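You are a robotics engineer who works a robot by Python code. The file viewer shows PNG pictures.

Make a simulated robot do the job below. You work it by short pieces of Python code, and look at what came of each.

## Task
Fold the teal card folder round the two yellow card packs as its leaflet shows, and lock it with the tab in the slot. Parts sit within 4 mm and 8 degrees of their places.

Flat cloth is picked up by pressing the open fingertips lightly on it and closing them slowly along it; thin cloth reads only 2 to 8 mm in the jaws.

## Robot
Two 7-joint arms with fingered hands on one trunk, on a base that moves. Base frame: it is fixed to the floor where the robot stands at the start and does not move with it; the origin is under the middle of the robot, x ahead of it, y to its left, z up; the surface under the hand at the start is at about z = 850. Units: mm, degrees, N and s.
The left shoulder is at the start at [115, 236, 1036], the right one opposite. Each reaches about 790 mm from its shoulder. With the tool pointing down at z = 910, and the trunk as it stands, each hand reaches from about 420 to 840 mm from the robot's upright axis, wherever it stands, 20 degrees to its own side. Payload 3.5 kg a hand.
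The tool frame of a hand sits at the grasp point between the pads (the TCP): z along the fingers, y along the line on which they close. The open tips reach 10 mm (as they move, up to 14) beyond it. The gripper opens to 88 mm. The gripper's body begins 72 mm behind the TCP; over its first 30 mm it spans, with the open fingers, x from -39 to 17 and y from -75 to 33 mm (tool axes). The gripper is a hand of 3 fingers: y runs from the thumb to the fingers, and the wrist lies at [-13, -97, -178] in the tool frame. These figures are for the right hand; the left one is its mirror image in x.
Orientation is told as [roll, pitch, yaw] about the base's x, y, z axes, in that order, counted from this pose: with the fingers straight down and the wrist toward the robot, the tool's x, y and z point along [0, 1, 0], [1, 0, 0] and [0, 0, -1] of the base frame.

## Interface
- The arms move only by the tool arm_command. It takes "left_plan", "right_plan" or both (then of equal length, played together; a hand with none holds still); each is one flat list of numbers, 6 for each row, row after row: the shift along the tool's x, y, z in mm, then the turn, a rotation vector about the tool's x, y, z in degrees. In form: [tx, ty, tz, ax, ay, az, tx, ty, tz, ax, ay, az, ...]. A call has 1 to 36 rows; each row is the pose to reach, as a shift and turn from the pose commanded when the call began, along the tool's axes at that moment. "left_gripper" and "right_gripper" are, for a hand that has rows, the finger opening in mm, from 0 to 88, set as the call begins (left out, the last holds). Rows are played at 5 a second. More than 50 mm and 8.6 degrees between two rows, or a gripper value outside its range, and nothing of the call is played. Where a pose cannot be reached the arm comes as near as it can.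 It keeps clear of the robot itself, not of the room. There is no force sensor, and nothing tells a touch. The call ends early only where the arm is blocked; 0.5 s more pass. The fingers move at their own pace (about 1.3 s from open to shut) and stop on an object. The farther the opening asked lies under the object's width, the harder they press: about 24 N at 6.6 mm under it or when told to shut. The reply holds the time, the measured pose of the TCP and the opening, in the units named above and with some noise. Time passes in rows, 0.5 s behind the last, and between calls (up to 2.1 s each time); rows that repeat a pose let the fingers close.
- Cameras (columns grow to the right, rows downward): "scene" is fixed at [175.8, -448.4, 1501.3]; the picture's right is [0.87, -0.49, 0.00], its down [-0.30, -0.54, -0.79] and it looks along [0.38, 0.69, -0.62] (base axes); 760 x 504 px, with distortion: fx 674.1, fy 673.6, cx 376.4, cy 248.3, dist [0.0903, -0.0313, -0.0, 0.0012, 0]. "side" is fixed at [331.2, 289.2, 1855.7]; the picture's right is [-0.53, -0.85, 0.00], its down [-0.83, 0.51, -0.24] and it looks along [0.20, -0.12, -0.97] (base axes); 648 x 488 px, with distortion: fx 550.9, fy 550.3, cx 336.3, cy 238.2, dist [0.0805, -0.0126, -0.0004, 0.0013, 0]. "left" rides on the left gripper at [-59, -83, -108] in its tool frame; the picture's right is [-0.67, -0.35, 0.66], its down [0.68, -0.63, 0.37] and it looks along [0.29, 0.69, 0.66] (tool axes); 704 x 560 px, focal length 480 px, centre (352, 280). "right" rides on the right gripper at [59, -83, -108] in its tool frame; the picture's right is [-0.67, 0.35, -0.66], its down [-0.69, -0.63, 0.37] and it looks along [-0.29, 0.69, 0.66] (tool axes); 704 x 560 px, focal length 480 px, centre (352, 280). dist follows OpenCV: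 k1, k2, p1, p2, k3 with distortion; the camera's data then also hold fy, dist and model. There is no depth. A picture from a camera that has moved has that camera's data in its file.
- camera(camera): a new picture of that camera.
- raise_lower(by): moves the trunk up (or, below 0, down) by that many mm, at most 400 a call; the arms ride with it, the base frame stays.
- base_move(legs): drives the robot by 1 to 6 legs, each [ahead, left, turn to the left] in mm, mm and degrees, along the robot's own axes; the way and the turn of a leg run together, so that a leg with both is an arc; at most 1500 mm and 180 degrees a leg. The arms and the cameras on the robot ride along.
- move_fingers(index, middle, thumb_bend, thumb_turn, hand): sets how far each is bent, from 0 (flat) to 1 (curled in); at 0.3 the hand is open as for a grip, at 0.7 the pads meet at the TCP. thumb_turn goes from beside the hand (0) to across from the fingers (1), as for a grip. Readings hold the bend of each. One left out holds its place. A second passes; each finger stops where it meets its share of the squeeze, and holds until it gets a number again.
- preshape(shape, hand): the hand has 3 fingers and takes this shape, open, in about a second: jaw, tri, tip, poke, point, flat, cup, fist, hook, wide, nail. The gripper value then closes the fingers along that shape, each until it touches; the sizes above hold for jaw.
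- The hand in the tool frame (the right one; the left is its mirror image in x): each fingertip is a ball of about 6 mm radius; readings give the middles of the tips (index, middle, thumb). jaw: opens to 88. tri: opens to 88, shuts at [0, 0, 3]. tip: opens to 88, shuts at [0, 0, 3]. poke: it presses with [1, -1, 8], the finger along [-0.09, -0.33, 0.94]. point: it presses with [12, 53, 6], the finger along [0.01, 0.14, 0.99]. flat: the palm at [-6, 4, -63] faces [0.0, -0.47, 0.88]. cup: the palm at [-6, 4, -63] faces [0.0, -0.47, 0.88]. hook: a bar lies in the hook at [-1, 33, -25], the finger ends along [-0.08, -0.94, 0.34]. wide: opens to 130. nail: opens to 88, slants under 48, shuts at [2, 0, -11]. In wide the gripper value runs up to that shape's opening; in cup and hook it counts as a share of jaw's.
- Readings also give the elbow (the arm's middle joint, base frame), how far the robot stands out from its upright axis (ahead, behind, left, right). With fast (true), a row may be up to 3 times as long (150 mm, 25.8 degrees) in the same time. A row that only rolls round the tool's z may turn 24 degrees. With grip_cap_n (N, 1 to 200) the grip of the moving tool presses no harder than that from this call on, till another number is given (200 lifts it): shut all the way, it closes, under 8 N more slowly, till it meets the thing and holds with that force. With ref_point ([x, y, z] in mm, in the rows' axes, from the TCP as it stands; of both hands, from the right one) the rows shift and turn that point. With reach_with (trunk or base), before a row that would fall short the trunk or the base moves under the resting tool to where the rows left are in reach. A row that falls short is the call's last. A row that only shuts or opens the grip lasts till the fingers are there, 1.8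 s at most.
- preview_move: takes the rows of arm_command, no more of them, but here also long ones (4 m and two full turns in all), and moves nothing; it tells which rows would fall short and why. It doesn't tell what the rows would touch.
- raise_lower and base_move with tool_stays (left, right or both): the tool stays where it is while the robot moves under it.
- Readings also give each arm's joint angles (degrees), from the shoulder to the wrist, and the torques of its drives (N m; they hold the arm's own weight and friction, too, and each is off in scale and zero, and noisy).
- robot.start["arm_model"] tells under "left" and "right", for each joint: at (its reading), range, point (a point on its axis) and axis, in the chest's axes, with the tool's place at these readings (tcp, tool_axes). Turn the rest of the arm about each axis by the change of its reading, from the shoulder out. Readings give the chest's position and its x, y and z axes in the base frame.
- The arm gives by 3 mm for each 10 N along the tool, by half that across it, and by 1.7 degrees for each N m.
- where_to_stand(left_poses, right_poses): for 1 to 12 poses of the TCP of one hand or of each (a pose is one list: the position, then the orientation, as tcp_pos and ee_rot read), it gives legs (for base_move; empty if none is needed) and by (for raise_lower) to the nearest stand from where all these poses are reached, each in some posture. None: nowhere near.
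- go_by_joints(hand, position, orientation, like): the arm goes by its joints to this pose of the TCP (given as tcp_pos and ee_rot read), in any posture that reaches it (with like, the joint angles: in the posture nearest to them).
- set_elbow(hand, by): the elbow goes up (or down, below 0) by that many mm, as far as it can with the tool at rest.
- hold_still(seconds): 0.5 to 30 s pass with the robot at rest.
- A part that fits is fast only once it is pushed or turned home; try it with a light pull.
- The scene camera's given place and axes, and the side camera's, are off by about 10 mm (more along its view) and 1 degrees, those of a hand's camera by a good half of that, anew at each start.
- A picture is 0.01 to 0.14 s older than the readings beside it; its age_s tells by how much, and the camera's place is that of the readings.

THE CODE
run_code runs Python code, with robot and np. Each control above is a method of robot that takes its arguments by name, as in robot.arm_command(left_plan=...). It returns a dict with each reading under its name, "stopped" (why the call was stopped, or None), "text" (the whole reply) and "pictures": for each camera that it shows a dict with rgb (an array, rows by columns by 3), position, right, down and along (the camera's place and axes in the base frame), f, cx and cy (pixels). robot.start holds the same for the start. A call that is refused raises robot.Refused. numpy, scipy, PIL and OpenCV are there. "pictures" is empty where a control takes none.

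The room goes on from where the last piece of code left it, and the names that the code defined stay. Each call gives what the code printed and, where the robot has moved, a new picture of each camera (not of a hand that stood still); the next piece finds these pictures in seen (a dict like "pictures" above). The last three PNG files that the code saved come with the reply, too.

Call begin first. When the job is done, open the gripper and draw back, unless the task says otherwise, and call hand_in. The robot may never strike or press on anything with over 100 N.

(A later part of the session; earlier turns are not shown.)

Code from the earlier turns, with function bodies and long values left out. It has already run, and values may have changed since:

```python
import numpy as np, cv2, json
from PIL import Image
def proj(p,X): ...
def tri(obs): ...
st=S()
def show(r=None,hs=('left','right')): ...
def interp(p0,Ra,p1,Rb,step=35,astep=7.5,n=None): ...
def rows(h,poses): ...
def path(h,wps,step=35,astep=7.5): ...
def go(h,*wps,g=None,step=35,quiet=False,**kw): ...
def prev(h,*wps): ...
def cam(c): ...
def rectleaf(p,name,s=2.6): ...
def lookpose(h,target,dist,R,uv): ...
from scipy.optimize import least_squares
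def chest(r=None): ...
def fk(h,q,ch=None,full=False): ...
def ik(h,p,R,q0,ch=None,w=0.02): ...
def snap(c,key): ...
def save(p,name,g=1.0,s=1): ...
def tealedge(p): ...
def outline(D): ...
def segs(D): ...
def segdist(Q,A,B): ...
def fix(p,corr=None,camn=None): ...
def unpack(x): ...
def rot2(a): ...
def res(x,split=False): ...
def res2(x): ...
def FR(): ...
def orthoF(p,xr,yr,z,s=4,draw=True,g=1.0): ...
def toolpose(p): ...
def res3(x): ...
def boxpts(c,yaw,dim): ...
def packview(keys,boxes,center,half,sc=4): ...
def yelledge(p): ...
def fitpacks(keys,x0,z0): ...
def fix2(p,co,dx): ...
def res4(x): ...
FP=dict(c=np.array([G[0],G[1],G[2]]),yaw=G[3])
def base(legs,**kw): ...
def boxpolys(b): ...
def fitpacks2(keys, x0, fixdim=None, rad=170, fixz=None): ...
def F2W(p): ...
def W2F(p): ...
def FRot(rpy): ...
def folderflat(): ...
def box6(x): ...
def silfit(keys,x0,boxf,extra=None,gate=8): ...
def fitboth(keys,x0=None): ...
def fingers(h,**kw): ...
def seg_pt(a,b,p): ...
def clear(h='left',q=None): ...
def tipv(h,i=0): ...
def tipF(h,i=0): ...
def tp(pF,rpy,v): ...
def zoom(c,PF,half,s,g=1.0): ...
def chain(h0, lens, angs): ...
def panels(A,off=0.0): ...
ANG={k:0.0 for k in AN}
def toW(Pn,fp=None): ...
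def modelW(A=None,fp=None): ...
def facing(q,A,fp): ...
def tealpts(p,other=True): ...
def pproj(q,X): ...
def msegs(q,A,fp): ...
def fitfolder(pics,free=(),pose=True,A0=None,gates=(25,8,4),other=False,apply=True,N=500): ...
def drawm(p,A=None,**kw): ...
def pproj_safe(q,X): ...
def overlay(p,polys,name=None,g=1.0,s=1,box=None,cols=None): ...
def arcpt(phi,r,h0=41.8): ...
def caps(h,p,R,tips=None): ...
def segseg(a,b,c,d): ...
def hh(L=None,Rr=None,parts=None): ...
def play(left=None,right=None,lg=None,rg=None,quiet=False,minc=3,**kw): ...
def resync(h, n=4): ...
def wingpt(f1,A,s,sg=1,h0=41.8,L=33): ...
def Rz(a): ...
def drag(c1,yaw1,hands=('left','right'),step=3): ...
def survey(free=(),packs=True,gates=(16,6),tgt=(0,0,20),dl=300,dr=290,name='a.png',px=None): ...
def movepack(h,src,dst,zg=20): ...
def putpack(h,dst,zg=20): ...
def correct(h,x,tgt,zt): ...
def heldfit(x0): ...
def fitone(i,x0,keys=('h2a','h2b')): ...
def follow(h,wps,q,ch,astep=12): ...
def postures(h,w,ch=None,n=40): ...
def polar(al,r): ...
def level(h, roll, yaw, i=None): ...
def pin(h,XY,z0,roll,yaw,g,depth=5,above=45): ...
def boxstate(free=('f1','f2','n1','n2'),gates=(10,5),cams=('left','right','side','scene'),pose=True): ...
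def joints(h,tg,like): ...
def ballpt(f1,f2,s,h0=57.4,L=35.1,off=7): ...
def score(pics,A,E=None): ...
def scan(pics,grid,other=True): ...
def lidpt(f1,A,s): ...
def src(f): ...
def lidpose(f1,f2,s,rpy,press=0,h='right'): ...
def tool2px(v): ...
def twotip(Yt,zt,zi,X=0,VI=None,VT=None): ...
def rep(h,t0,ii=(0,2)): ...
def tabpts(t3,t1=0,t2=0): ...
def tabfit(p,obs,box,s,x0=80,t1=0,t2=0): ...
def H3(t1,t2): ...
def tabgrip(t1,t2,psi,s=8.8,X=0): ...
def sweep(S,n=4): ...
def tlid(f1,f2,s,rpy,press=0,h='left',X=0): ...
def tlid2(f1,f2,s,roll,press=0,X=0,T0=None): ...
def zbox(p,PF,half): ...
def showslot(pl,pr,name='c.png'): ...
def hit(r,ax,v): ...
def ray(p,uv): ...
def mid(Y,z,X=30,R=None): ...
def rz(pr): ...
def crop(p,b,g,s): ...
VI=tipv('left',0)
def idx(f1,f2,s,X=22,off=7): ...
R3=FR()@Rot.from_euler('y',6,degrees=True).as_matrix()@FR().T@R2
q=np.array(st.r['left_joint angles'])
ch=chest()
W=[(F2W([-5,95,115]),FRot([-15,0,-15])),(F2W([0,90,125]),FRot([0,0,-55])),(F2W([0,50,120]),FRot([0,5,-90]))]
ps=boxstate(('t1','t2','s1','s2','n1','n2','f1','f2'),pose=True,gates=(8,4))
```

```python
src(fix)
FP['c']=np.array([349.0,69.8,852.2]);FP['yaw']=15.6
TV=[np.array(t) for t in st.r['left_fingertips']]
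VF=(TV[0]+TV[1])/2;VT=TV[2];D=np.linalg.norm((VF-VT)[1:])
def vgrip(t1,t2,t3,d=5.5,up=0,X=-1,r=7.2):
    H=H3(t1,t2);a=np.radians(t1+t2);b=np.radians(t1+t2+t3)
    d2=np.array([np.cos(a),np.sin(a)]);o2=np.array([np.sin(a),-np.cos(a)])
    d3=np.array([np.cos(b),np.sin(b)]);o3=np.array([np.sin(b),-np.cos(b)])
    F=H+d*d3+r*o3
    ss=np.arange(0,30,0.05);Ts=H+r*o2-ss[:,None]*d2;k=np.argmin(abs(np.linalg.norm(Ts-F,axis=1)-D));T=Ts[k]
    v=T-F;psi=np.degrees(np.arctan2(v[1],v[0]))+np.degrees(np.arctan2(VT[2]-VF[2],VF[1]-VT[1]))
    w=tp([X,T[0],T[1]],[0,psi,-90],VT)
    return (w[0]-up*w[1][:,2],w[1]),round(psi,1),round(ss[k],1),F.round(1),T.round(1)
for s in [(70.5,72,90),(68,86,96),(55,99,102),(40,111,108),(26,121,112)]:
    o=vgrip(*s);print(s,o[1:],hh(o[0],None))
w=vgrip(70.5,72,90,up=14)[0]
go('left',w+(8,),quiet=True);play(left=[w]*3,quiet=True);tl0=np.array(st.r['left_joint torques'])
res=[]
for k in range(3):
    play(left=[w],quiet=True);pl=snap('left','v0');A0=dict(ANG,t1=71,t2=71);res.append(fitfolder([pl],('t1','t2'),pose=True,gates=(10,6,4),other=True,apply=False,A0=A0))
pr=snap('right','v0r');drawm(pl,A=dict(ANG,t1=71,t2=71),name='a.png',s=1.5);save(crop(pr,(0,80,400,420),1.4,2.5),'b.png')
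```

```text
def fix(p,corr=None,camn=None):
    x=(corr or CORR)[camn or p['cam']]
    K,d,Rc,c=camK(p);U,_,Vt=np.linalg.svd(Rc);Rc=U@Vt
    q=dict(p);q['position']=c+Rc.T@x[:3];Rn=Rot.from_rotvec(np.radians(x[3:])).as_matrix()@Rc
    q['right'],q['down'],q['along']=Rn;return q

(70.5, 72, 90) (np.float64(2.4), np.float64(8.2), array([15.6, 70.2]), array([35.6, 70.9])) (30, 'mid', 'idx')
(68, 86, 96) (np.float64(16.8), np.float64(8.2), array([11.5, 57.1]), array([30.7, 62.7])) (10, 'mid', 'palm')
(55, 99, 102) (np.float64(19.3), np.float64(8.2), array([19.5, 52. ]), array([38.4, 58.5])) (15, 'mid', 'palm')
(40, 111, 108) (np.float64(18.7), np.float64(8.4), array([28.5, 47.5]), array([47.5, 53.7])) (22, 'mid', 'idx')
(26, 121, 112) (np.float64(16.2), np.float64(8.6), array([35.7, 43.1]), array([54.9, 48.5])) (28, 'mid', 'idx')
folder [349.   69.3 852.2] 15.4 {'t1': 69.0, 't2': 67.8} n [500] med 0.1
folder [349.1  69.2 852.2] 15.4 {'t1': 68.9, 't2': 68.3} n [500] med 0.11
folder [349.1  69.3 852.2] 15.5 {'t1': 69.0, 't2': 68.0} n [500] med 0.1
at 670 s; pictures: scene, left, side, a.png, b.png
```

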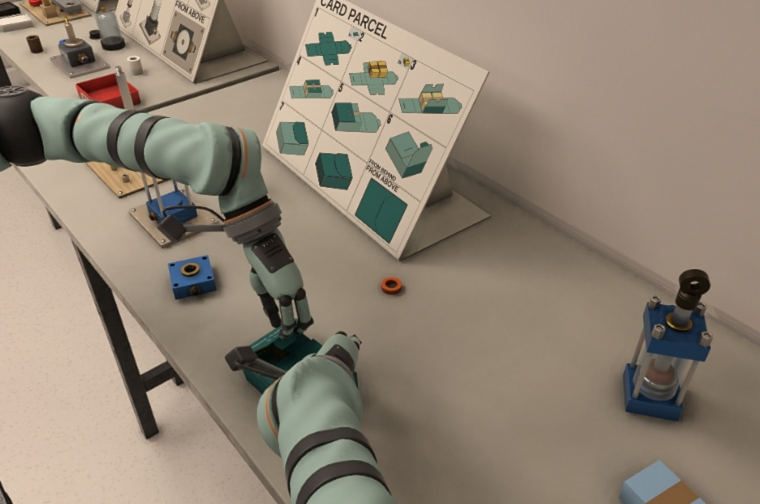

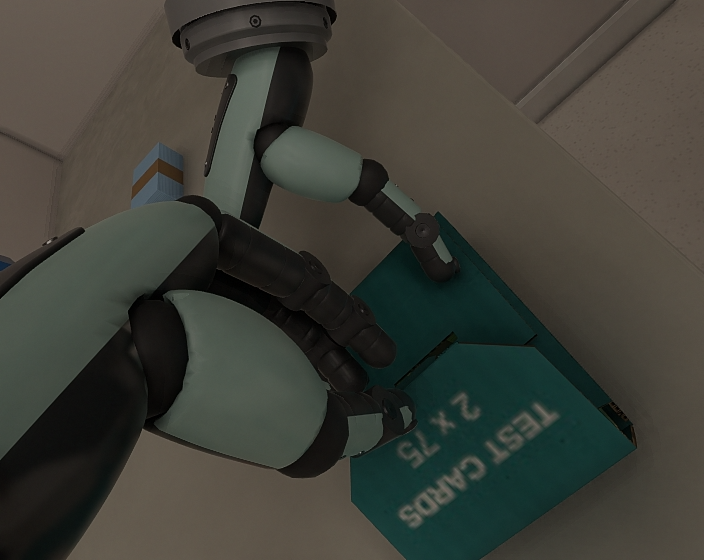

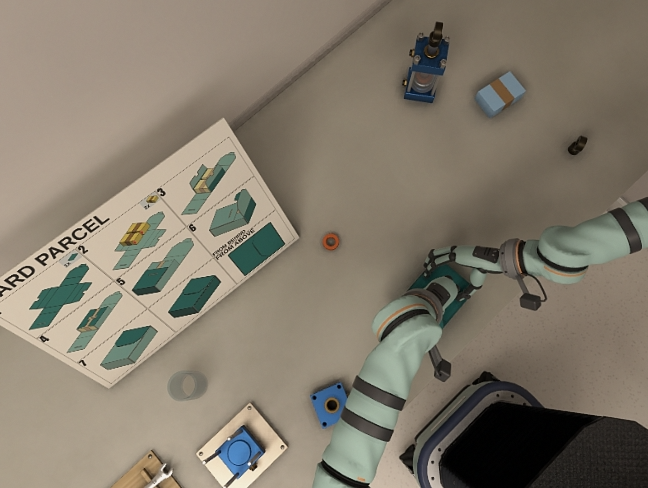

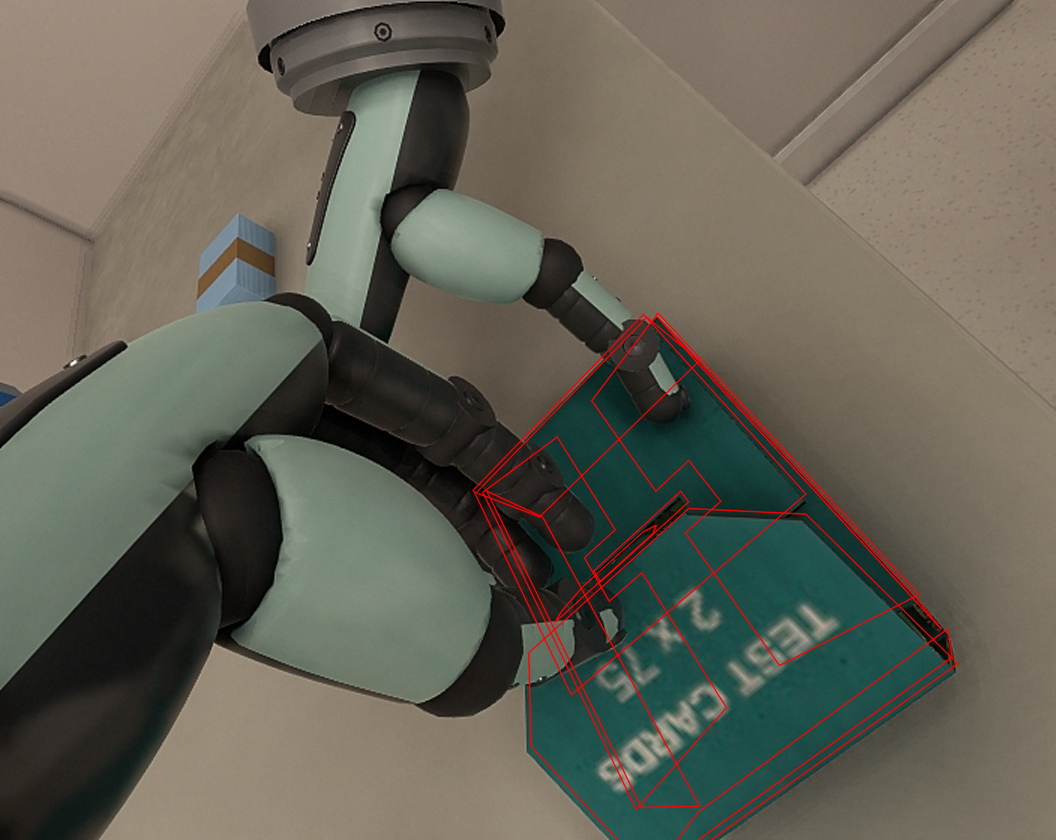

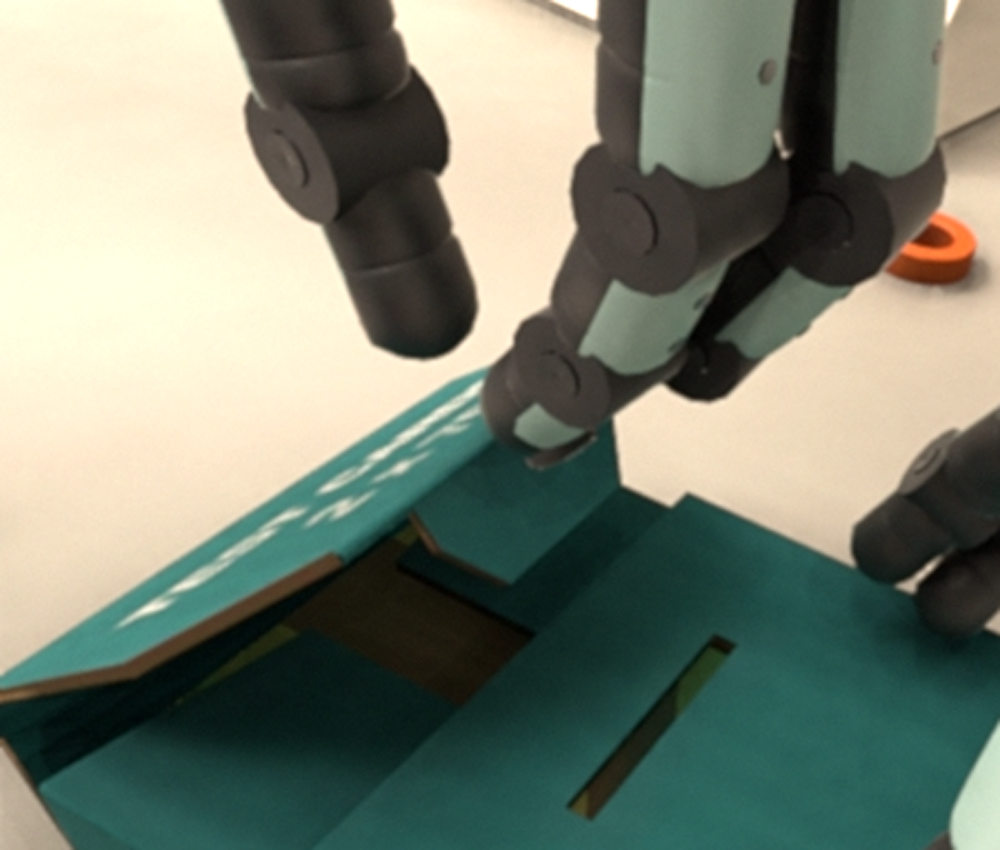

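```python
ql,qr=fix(pl),fix(pr)
for nm,a,b in (('shoulder',(458.5,342.5),(135,301.6)),('chamfer',(534,346),(50,346.5)),('slot near',(452,332),(237,408)),('slotlid corner',(537,339),(114,435))):
    X,e=tri([(ql,a),(qr,b)]);print(nm,W2F(X).round(1),e)
im=crop(pr,(0,80,400,420),1.4,2.5)
for i in range(3):
    u=(proj(qr,F2W(tipF('left',i)))-[0,80]+0.5)*2.5;d=np.linalg.norm(F2W(tipF('left',i))-qr['position'])
    cv2.circle(im,(int(u[0]),int(u[1])),int(6*480/d*2.5),(255,0,0),1);print(tipF('left',i).round(1))
save(im,'b.png');save(crop(pl,(380,270,600,450),2.5,4),'a.png')
```

```text
shoulder [-24.2  24.9  68.7] [array([ 0.6, -0.2]), array([ 0.7, -0.5])]
chamfer [-40.7  37.7  58.7] [array([ 1.7, -0.6]), array([ 2. , -1.3])]
slot near [-15.1  -2.   31. ] [array([ 1.1, -0.3]), array([ 1.1, -1.1])]
slotlid corner [-39.5  23.1  28.4] [array([ 1.8, -0.7]), array([ 2.1, -1.7])]
[-6.  15.6 82.7]
[ 8.6 16.3 83.5]
[-1.  35.8 83.9]
at 670 s; pictures: b.png, a.png
```

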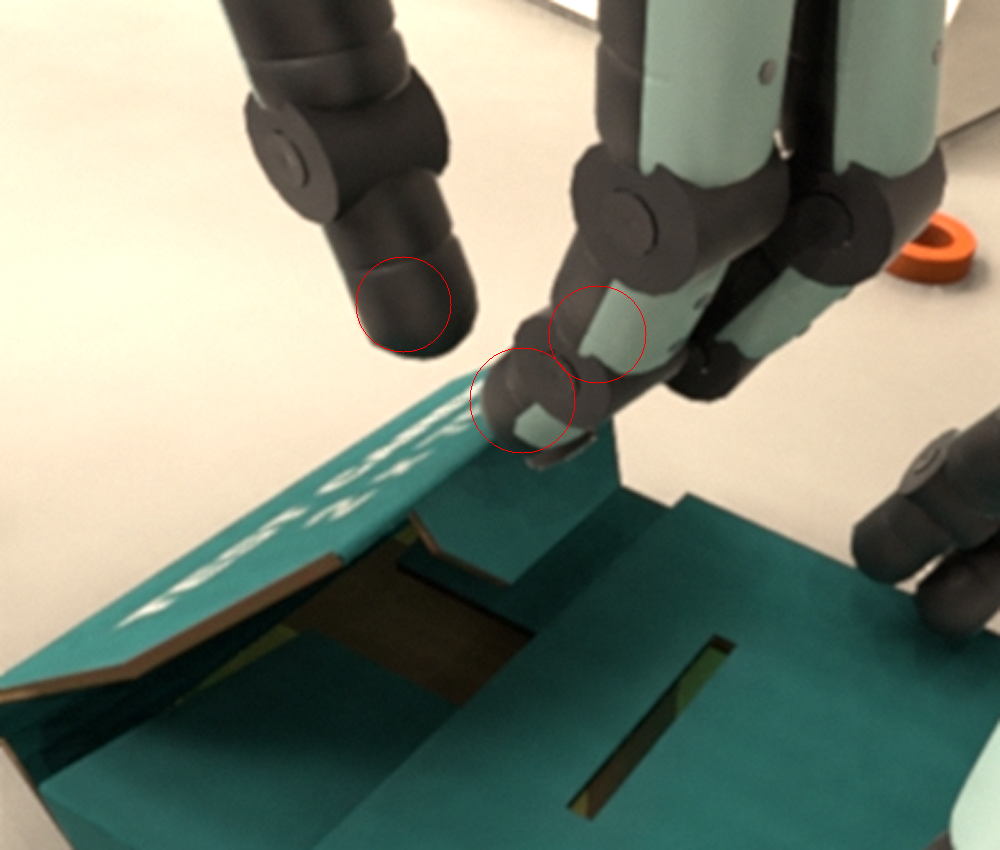

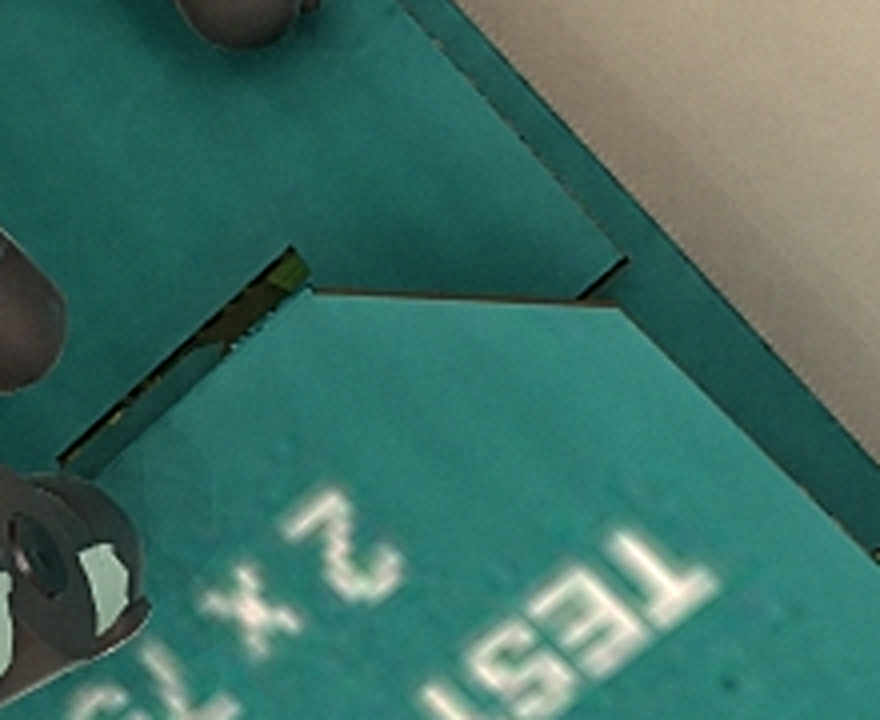

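```python
SV=[(70.5,72,90),(66,86,96),(55,99,102),(40,111,108),(26,121,112)]
go('left',vgrip(*SV[0])[0]+(3,),quiet=True);rep('left',tl0,(0,1,2))
big=[crop(snap('right','v1'),(0,130,330,450),1.5,2.2)]
for k in (1,2):
    play(left=[vgrip(*s)[0] for s in sweep(SV[k-1:k+1],6)],quiet=True);rep('left',tl0,(0,1,2))
    pr=snap('right','v1');big.append(crop(pr,(0,130,330,450),1.5,2.2))
ANG.update(t1=55,t2=99,t3=102);pl=snap('left','v1l')
fitfolder([pr],('t1','t2','t3'),pose=False,gates=(14,8,4),other=True);drawm(pr,name='d1.png');big.append(cv2.resize(np.array(Image.open('d1.png'))[130:450,0:330,:3],None,fx=2.2,fy=2.2))
save(np.vstack([np.hstack(big[:2]),np.hstack(big[2:])]),'b.png')
```

```text
[[-6.0, 15.1, 69.0], [8.2, 14.3, 70.0], [-1.0, 35.4, 70.2]] [-0.6  0.4 -0.2  0.3 -0.   0.  -0. ]
[[-6.0, 12.2, 57.3], [8.2, 11.2, 58.1], [-1.0, 31.8, 62.7]] [ 0.3 -0.2 -0.5 -0.7 -0.1 -0.2  0. ]
[[-5.4, 19.9, 51.7], [9.4, 20.7, 51.8], [-0.3, 39.0, 58.5]] [ 0.2 -0.2 -0.9 -0.9 -0.1 -0.4  0. ]
folder [349.   69.8 852.2] 15.6 {'t1': 64.5, 't2': 89.8, 't3': 122.0} n [500] med 0.84
at 674 s; pictures: scene, left, side, d1.png, b.png
```

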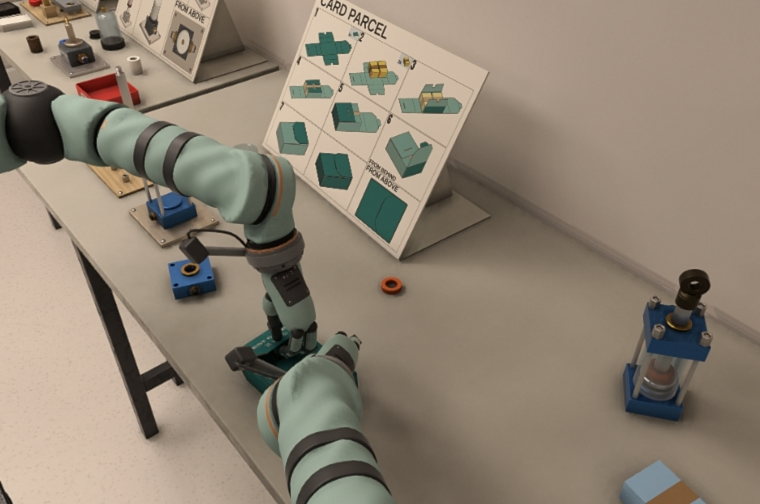

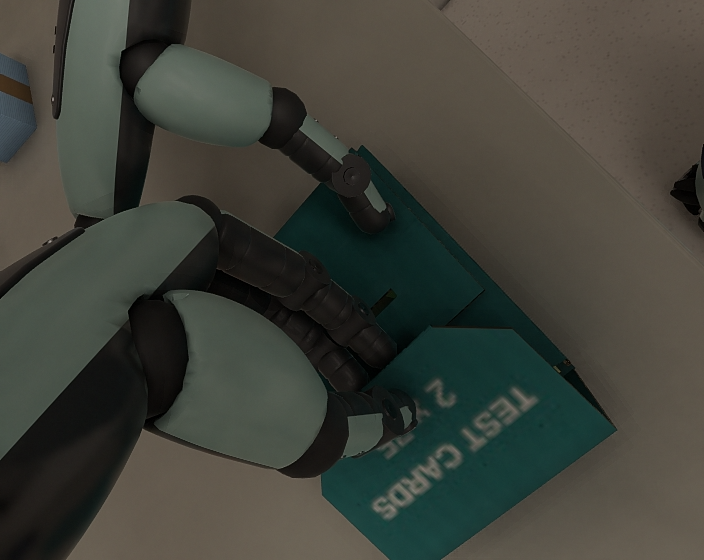

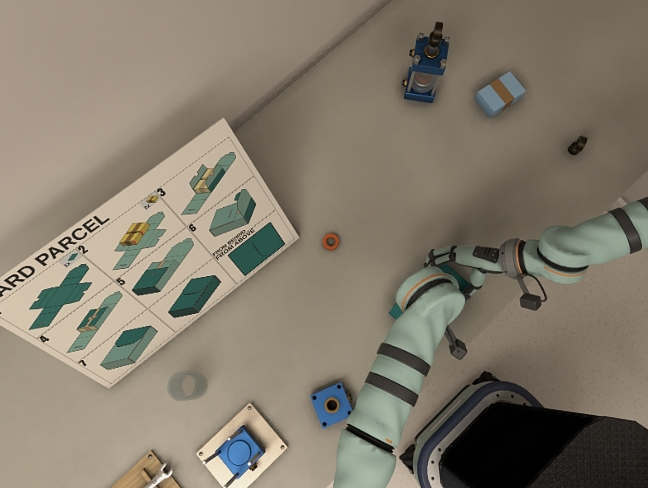

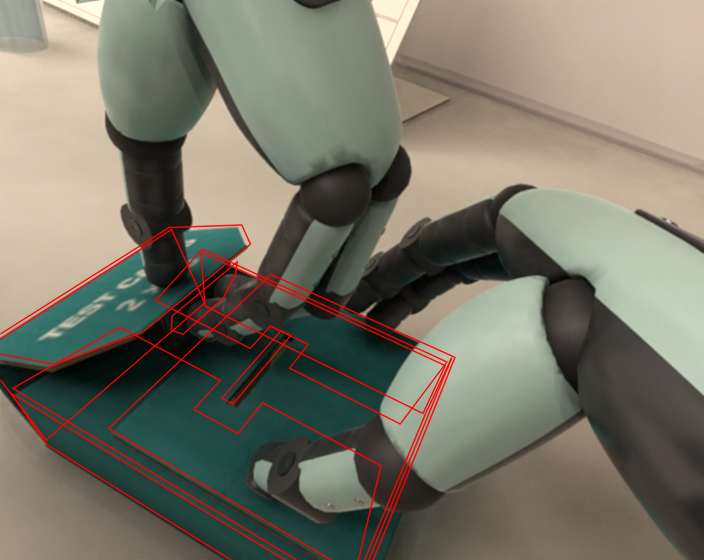

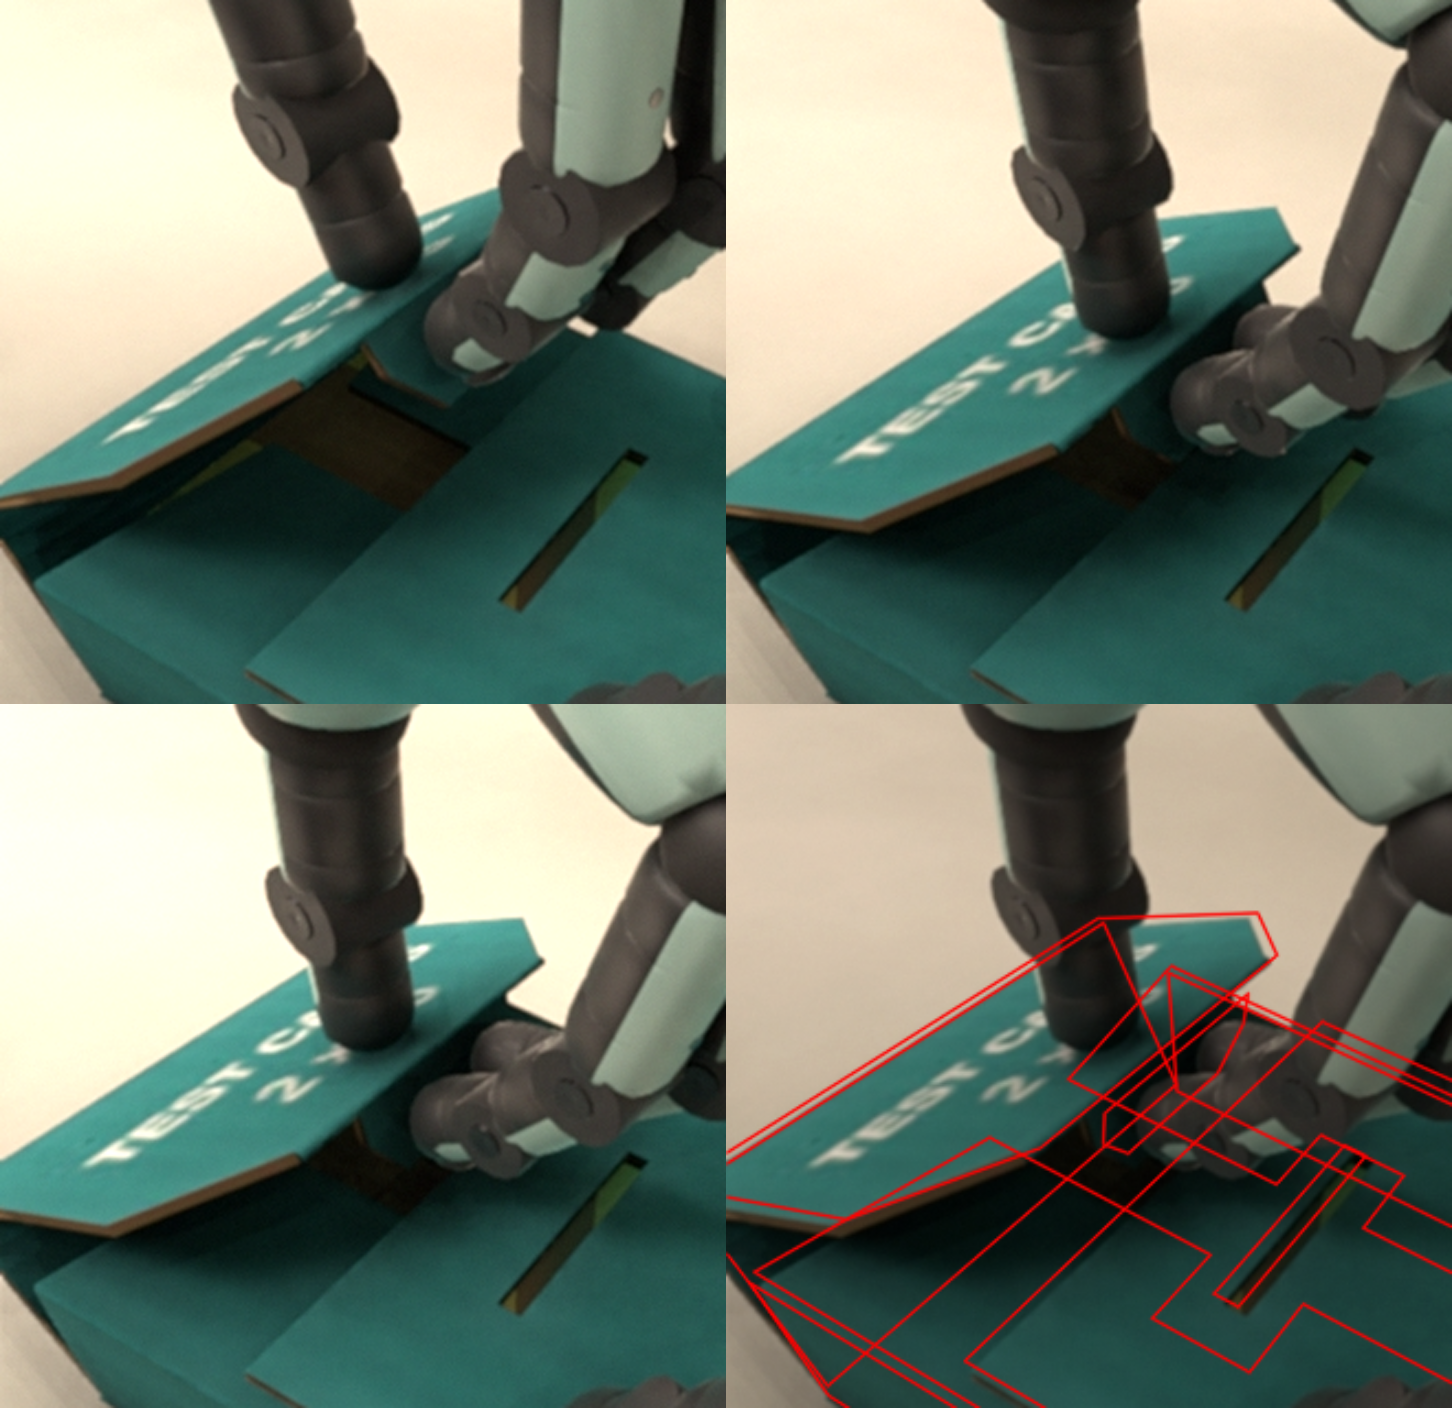

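```python
FPR=dict(c=np.array([349.2,67.4,852.2]),yaw=15.3)
def rfit(pr,free=('t1','t2'),pose=True,name=None,**A):
    global FP
    keep=dict(FP);FP.update(FPR);ANG.update(A)
    fitfolder([pr],free,pose=pose,gates=(14,8,4),other=True)
    if name: drawm(pr,name=name,s=3,box=(0,130,330,450),g=1.5)
    FP.update(keep)
rfit(pr,t1=57,t2=97,t3=102)
for k in (3,4):
    play(left=[vgrip(*s)[0] for s in sweep(SV[k-1:k+1],6)],quiet=True);rep('left',tl0,(0,1,2))
    pr=snap('right','v1');rfit(pr,name='ab'[k-3]+'.png',t1=SV[k][0]+3,t2=SV[k][1]-2,t3=SV[k][2])
print(st.r['time_s'])
```

```text
folder [349.   67.7 852.2] 15.5 {'t1': 57.7, 't2': 96.8} n [500] med 0.12
[[-5.0, 27.5, 47.7], [9.0, 27.6, 48.2], [0.1, 46.7, 54.5]] [ 0.   0.2 -0.8 -0.8 -0.1 -0.4 -0. ]
folder [349.1  67.3 852.2] 15.5 {'t1': 41.8, 't2': 109.8} n [500] med 0.23
[[-5.5, 36.2, 43.8], [7.9, 37.1, 44.4], [-0.9, 51.9, 49.7]] [-0.8  0.2 -0.7 -1.  -0.2 -0.3 -0.1]
folder [348.5  68.9 852.2] 15.0 {'t1': 22.2, 't2': 121.3} n [500] med 0.11
677.2
at 677 s; pictures: scene, left, side, a.png, b.png
```

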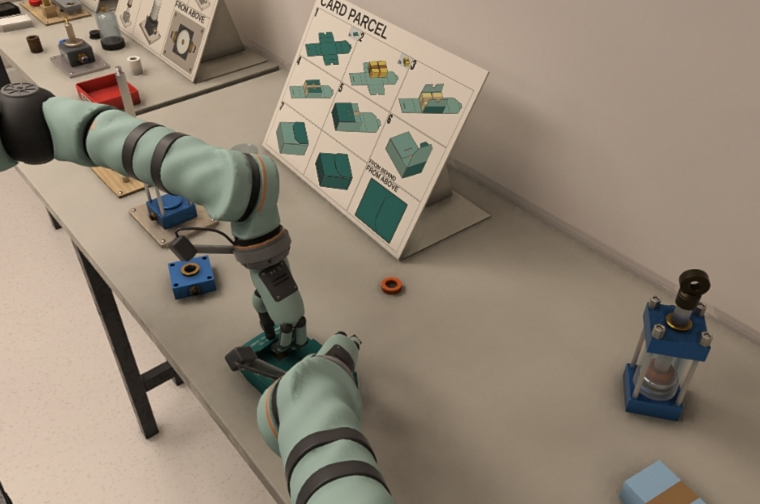

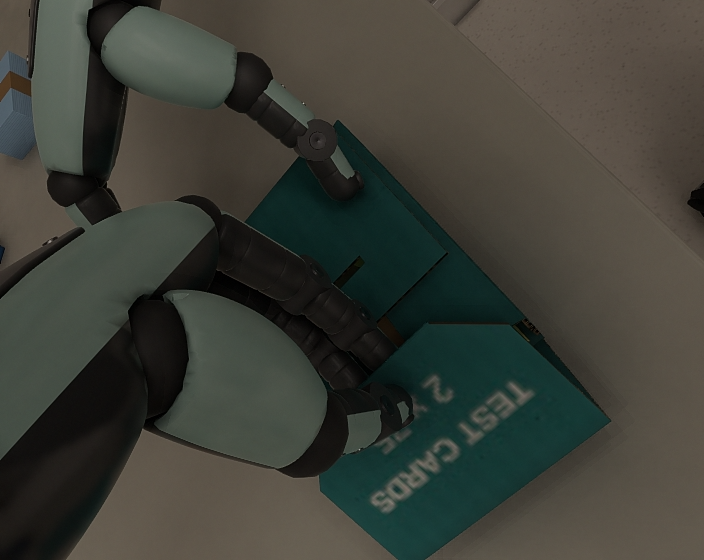

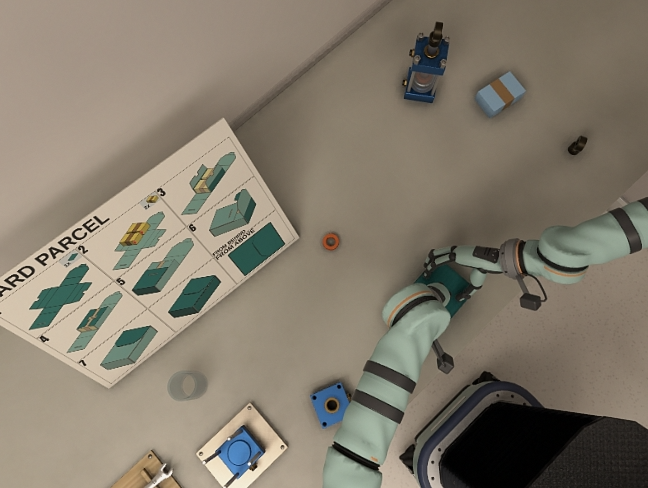

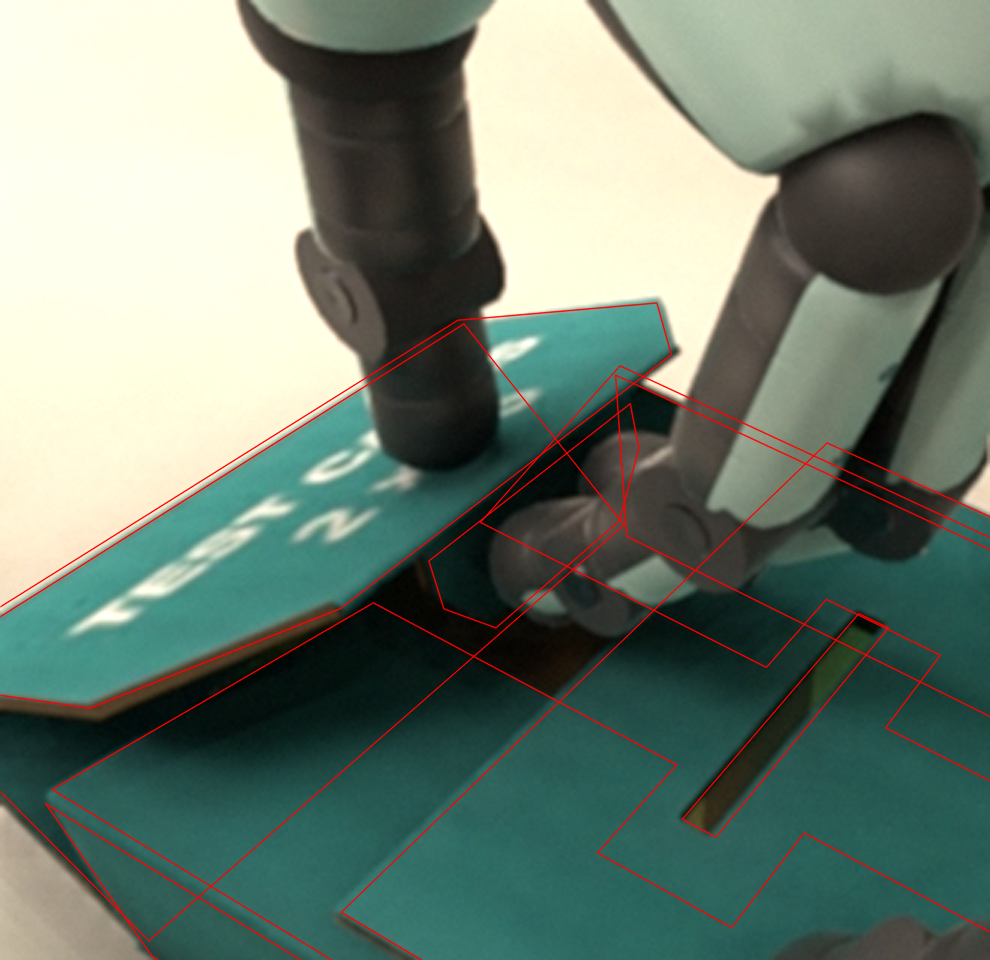

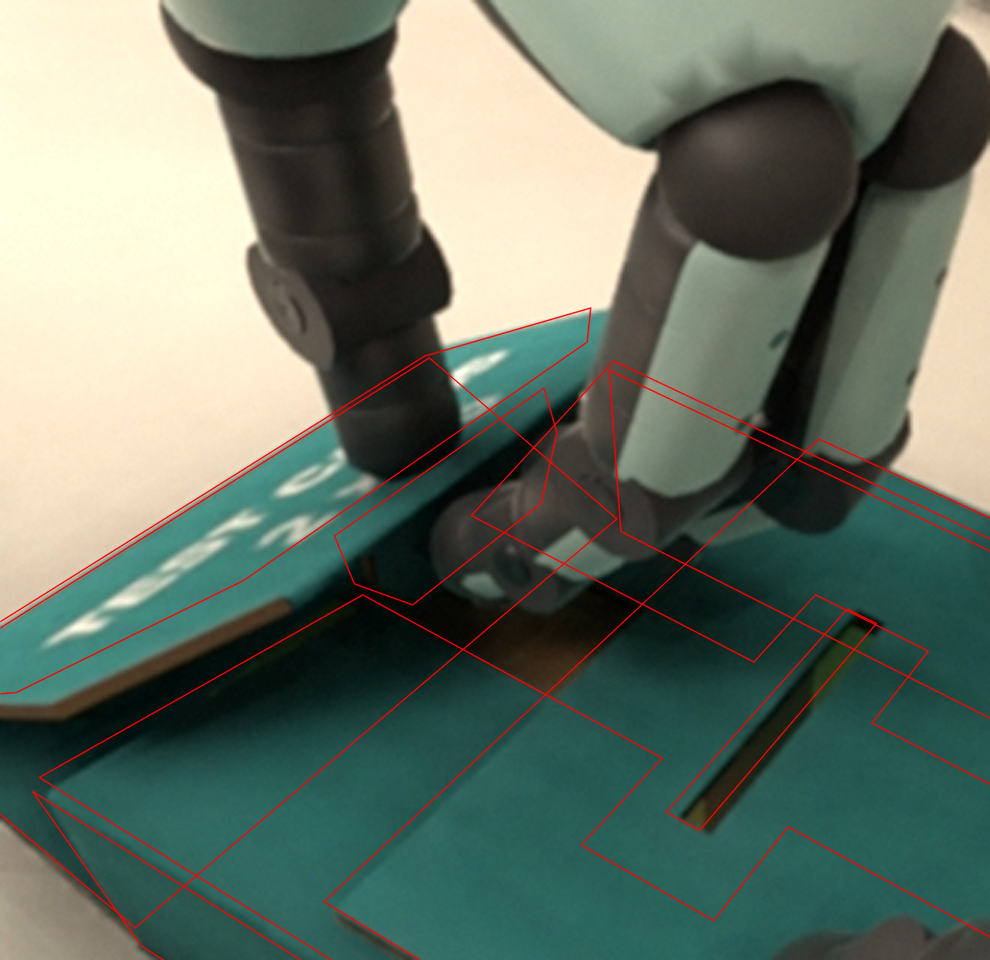

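```python
def rpts(pr,obs,x0,box=np.array([0,130]),s=3):
    keep=dict(FP);FP.update(FPR);q=fix(pr)
    def pts(t1,t2,t3):
        a1,a2,a3=np.radians([t1,t1+t2,t1+t2+t3]);d=lambda a:np.array([0,np.cos(a),np.sin(a)]);n=lambda a:np.array([0,-np.sin(a),np.cos(a)])
        h2=np.array([0,57.4,-1])+38.4*d(a1);h=h2+57.4*d(a2);X=np.array([1.,0,0])
        return dict(so=h-n(a2)-25.5*X,si=h+n(a2)-25.5*X,co=h-n(a2)-16.5*d(a2)-41.9*X,ci=h+n(a2)-16.5*d(a2)-41.9*X,sf=h-n(a2)+25.5*X,cf=h-n(a2)-16.5*d(a2)+41.9*X,
            tm=h+6.4*d(a3)-n(a3)-15.8*X,tt=h+13.5*d(a3)-n(a3)-10.4*X,tr=h+1.0*d(a3)-n(a3)-15.8*X,h2=h2-n(a2)-41.9*X)
    def f(x):
        P=pts(*x);return np.r_[np.concatenate([proj(q,F2W(P[k]))-((np.array(u)+0.5)/s-0.5+box) for k,u in obs.items()]),0.003*(x-np.array(x0))]
    r=least_squares(f,x0);FP.update(keep);print(r.x.round(1),r.fun[:-3].round(1),H3(*r.x[:2]).round(1));return r.x
save(crop(pr,(0,280,180,400),3.0,7),'a.png')
rpts(pr,dict(so=(286,599),si=(292,611),co=(52,705),ci=(60,719),tm=(378,585)),[30,118,115])
pl=snap('left','v2l');ANG.update(t1=30,t2=118,t3=118);fitfolder([pl],('t1','t2'),pose=True,gates=(14,8,4),other=True,apply=False)
```

```text
[ 28.7 118.2 132.3] [-0.3 -1.2  1.5  0.3 -1.1 -0.9  0.6 -0.2 -1.   1.9] [43.  48.8]
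folder [349.5  68.8 852.2] 15.5 {'t1': 28.1, 't2': 112.5} n [500] med 0.18
at 677 s; pictures: a.png
```

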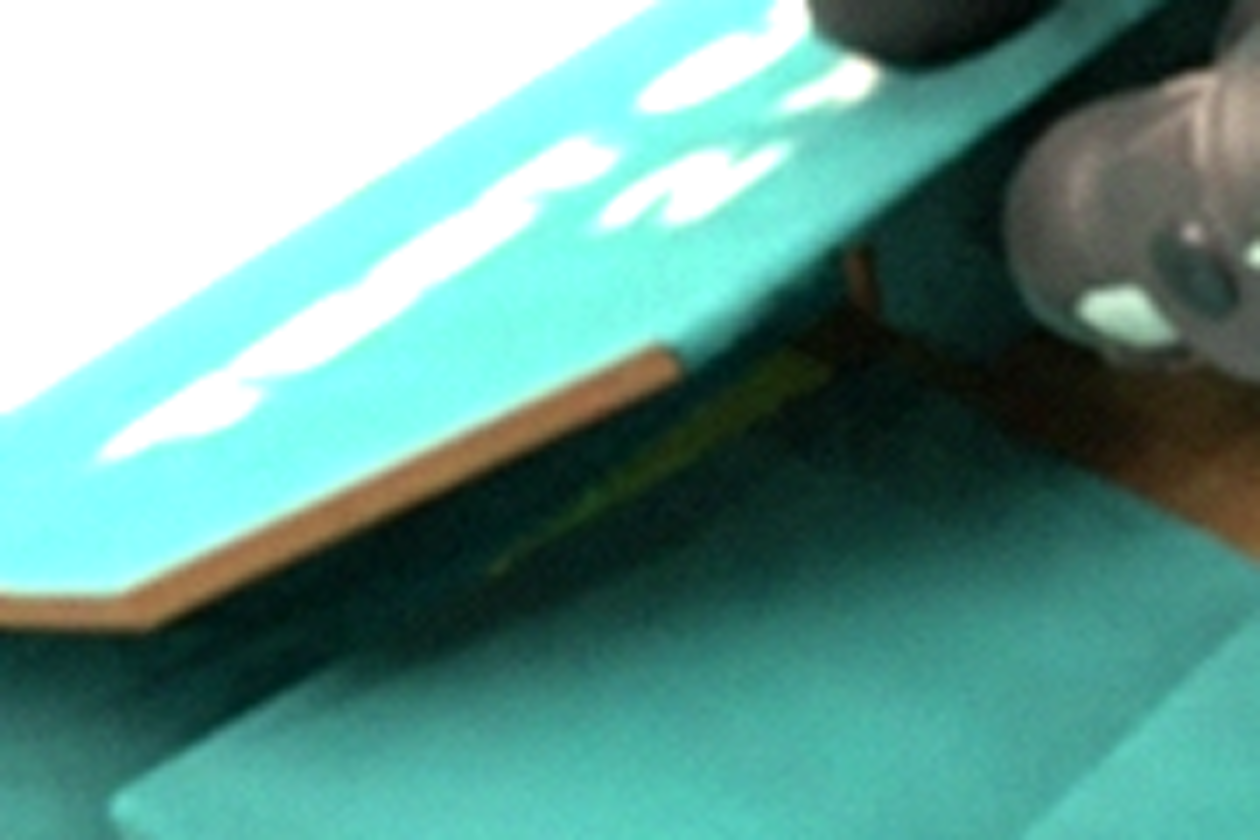

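```python
rpts(pr,dict(so=(662,345),si=(683,372),co=(122,597),ci=(148,630),tm=(886,322),tt=(975,368)),[30,118,115],np.array([0,280]),7)
rpts(pr,dict(so=(662,345),si=(683,372),co=(122,597),ci=(148,630),tt=(975,368)),[30,118,115],np.array([0,280]),7)
```

```text
[ 28.5 118.4 128.1] [ 0.3 -0.6  1.1  1.  -1.2 -1.  -0.6 -0.3 -0.6  1.6  0.3 -0.7] [43.1 48.7]
[ 28.1 118.7 128. ] [ 0.2 -0.3  0.9  1.3 -1.3 -0.7 -0.7  0.   0.2 -0.3] [43.2 48.5]
at 677 s; pictures: none, as the robot has not moved
```

```python
o=vgrip(24,123,115,d=2.8);print(o[1:])
go('left',o[0]+(1,),quiet=True);rep('left',tl0,(0,1,2))
pr=snap('right','v1');save(crop(pr,(0,280,180,400),2.6,7),'a.png');print(st.r['time_s'])
```

```text
(np.float64(7.2), np.float64(10.0), array([36.8, 44.1]), array([56.6, 46.5]))
[[-4.7, 37.8, 43.2], [10.2, 37.4, 43.2], [0.2, 53.9, 46.8]] [-1.1 -0.5 -0.4 -0.3 -0.1 -0.2 -0.1]
678.1
at 678 s; pictures: scene, left, side, a.png
```

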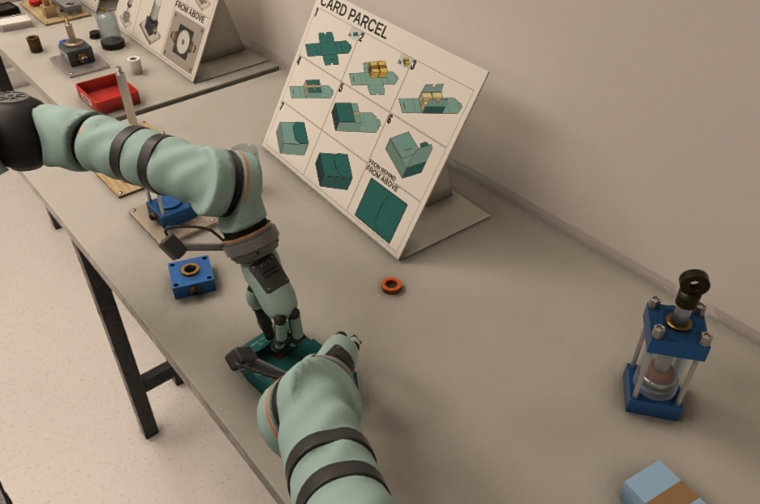

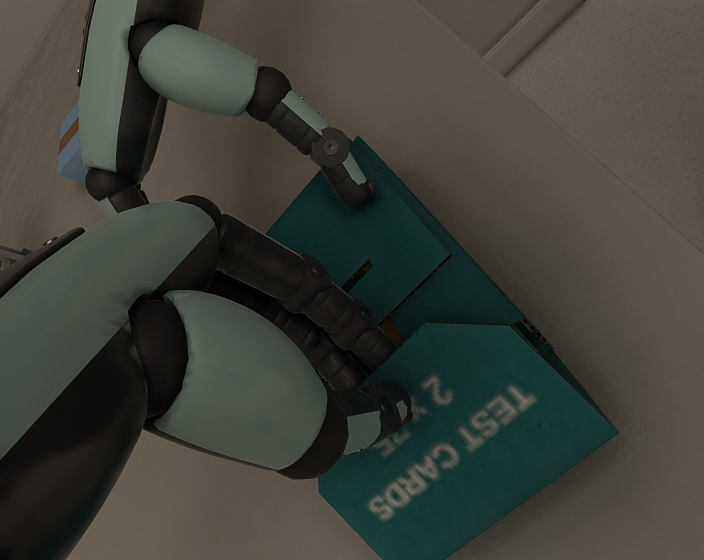

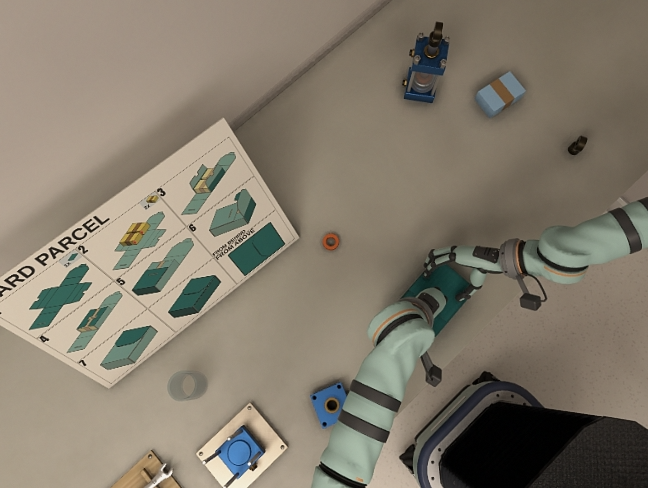

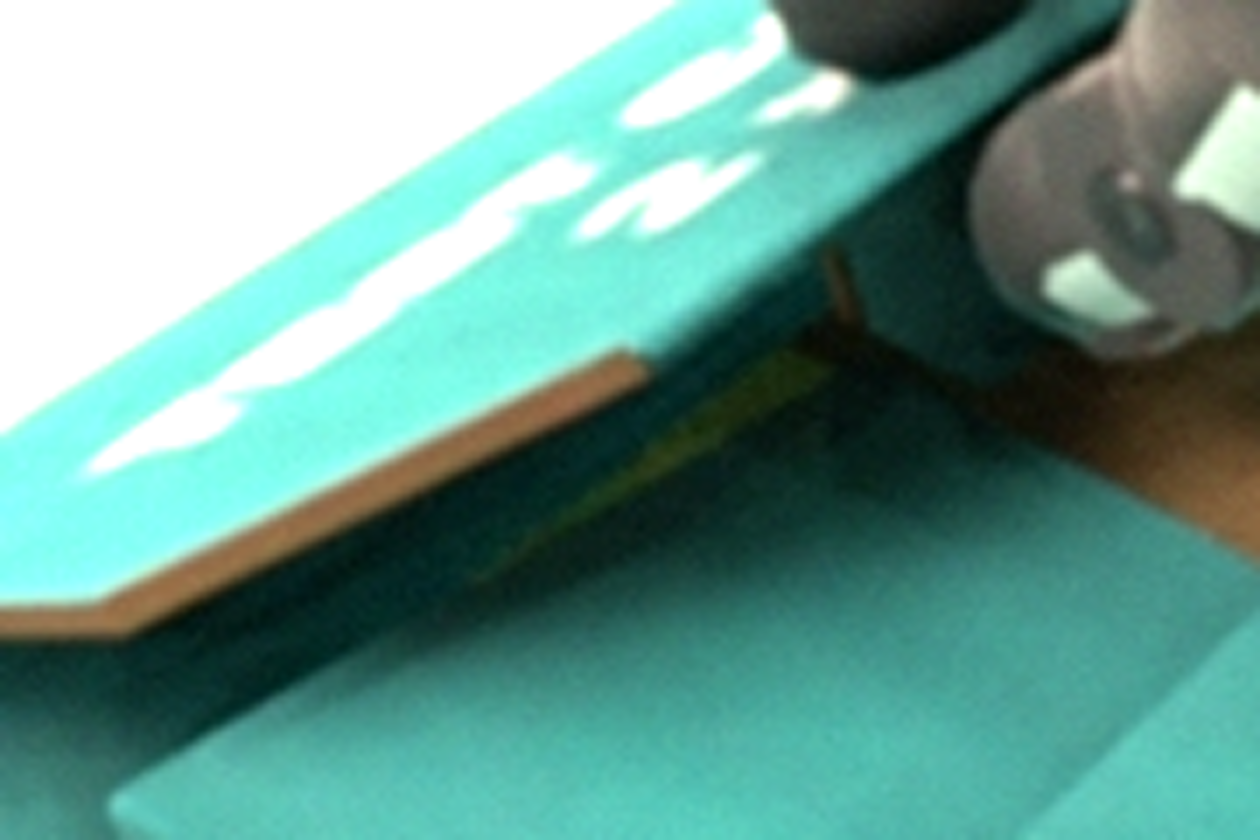

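```python
rpts(pr,dict(so=(628,348),si=(652,375),co=(103,602),ci=(128,635),tm=(868,330),tt=(975,388)),[30,118,115],np.array([0,280]),7)
```

```text
[ 24.1 121.3 121.4] [ 0.5 -0.7  0.9  0.9 -1.6 -0.6 -0.8 -0.  -0.3  1.7  0.3 -1.1] [45.2 47.3]
at 678 s; pictures: none, as the robot has not moved
```

```python
st.r=robot.hold_still(seconds=18)
pr=snap('right','v1');save(crop(pr,(0,280,180,400),2.6,7),'a.png')
SB=[(24,123,115),(34,112,108),(46,100,102)]
play(left=[vgrip(*s,d=2.8)[0] for s in sweep(SB,6)],quiet=True);rep('left',tl0,(0,1,2))
w=vgrip(*SB[-1],d=2.8)[0]
go('left',(w[0]+FR()@np.array([0,-5,8]),w[1],2),(w[0]+FR()@np.array([0,0,35]),w[1],6),quiet=True);play(left=[st.cmd['left']]*4,quiet=True)
pr=snap('right','v1');save(crop(pr,(0,220,330,460),1.8,4),'b.png')
rfit(pr,('t1','t2'),pose=False,t1=48,t2=99,t3=99)
```

```text
[[-5.9, 29.4, 58.7], [9.3, 27.8, 57.8], [-0.6, 47.5, 59.8]] [-0.1 -0.6  0.   0.2  0.   0.   0. ]
folder [349.2  67.4 852.2] 15.3 {'t1': 37.1, 't2': 99.5} n [500] med 0.33
at 702 s; pictures: scene, left, side, a.png, b.png
```

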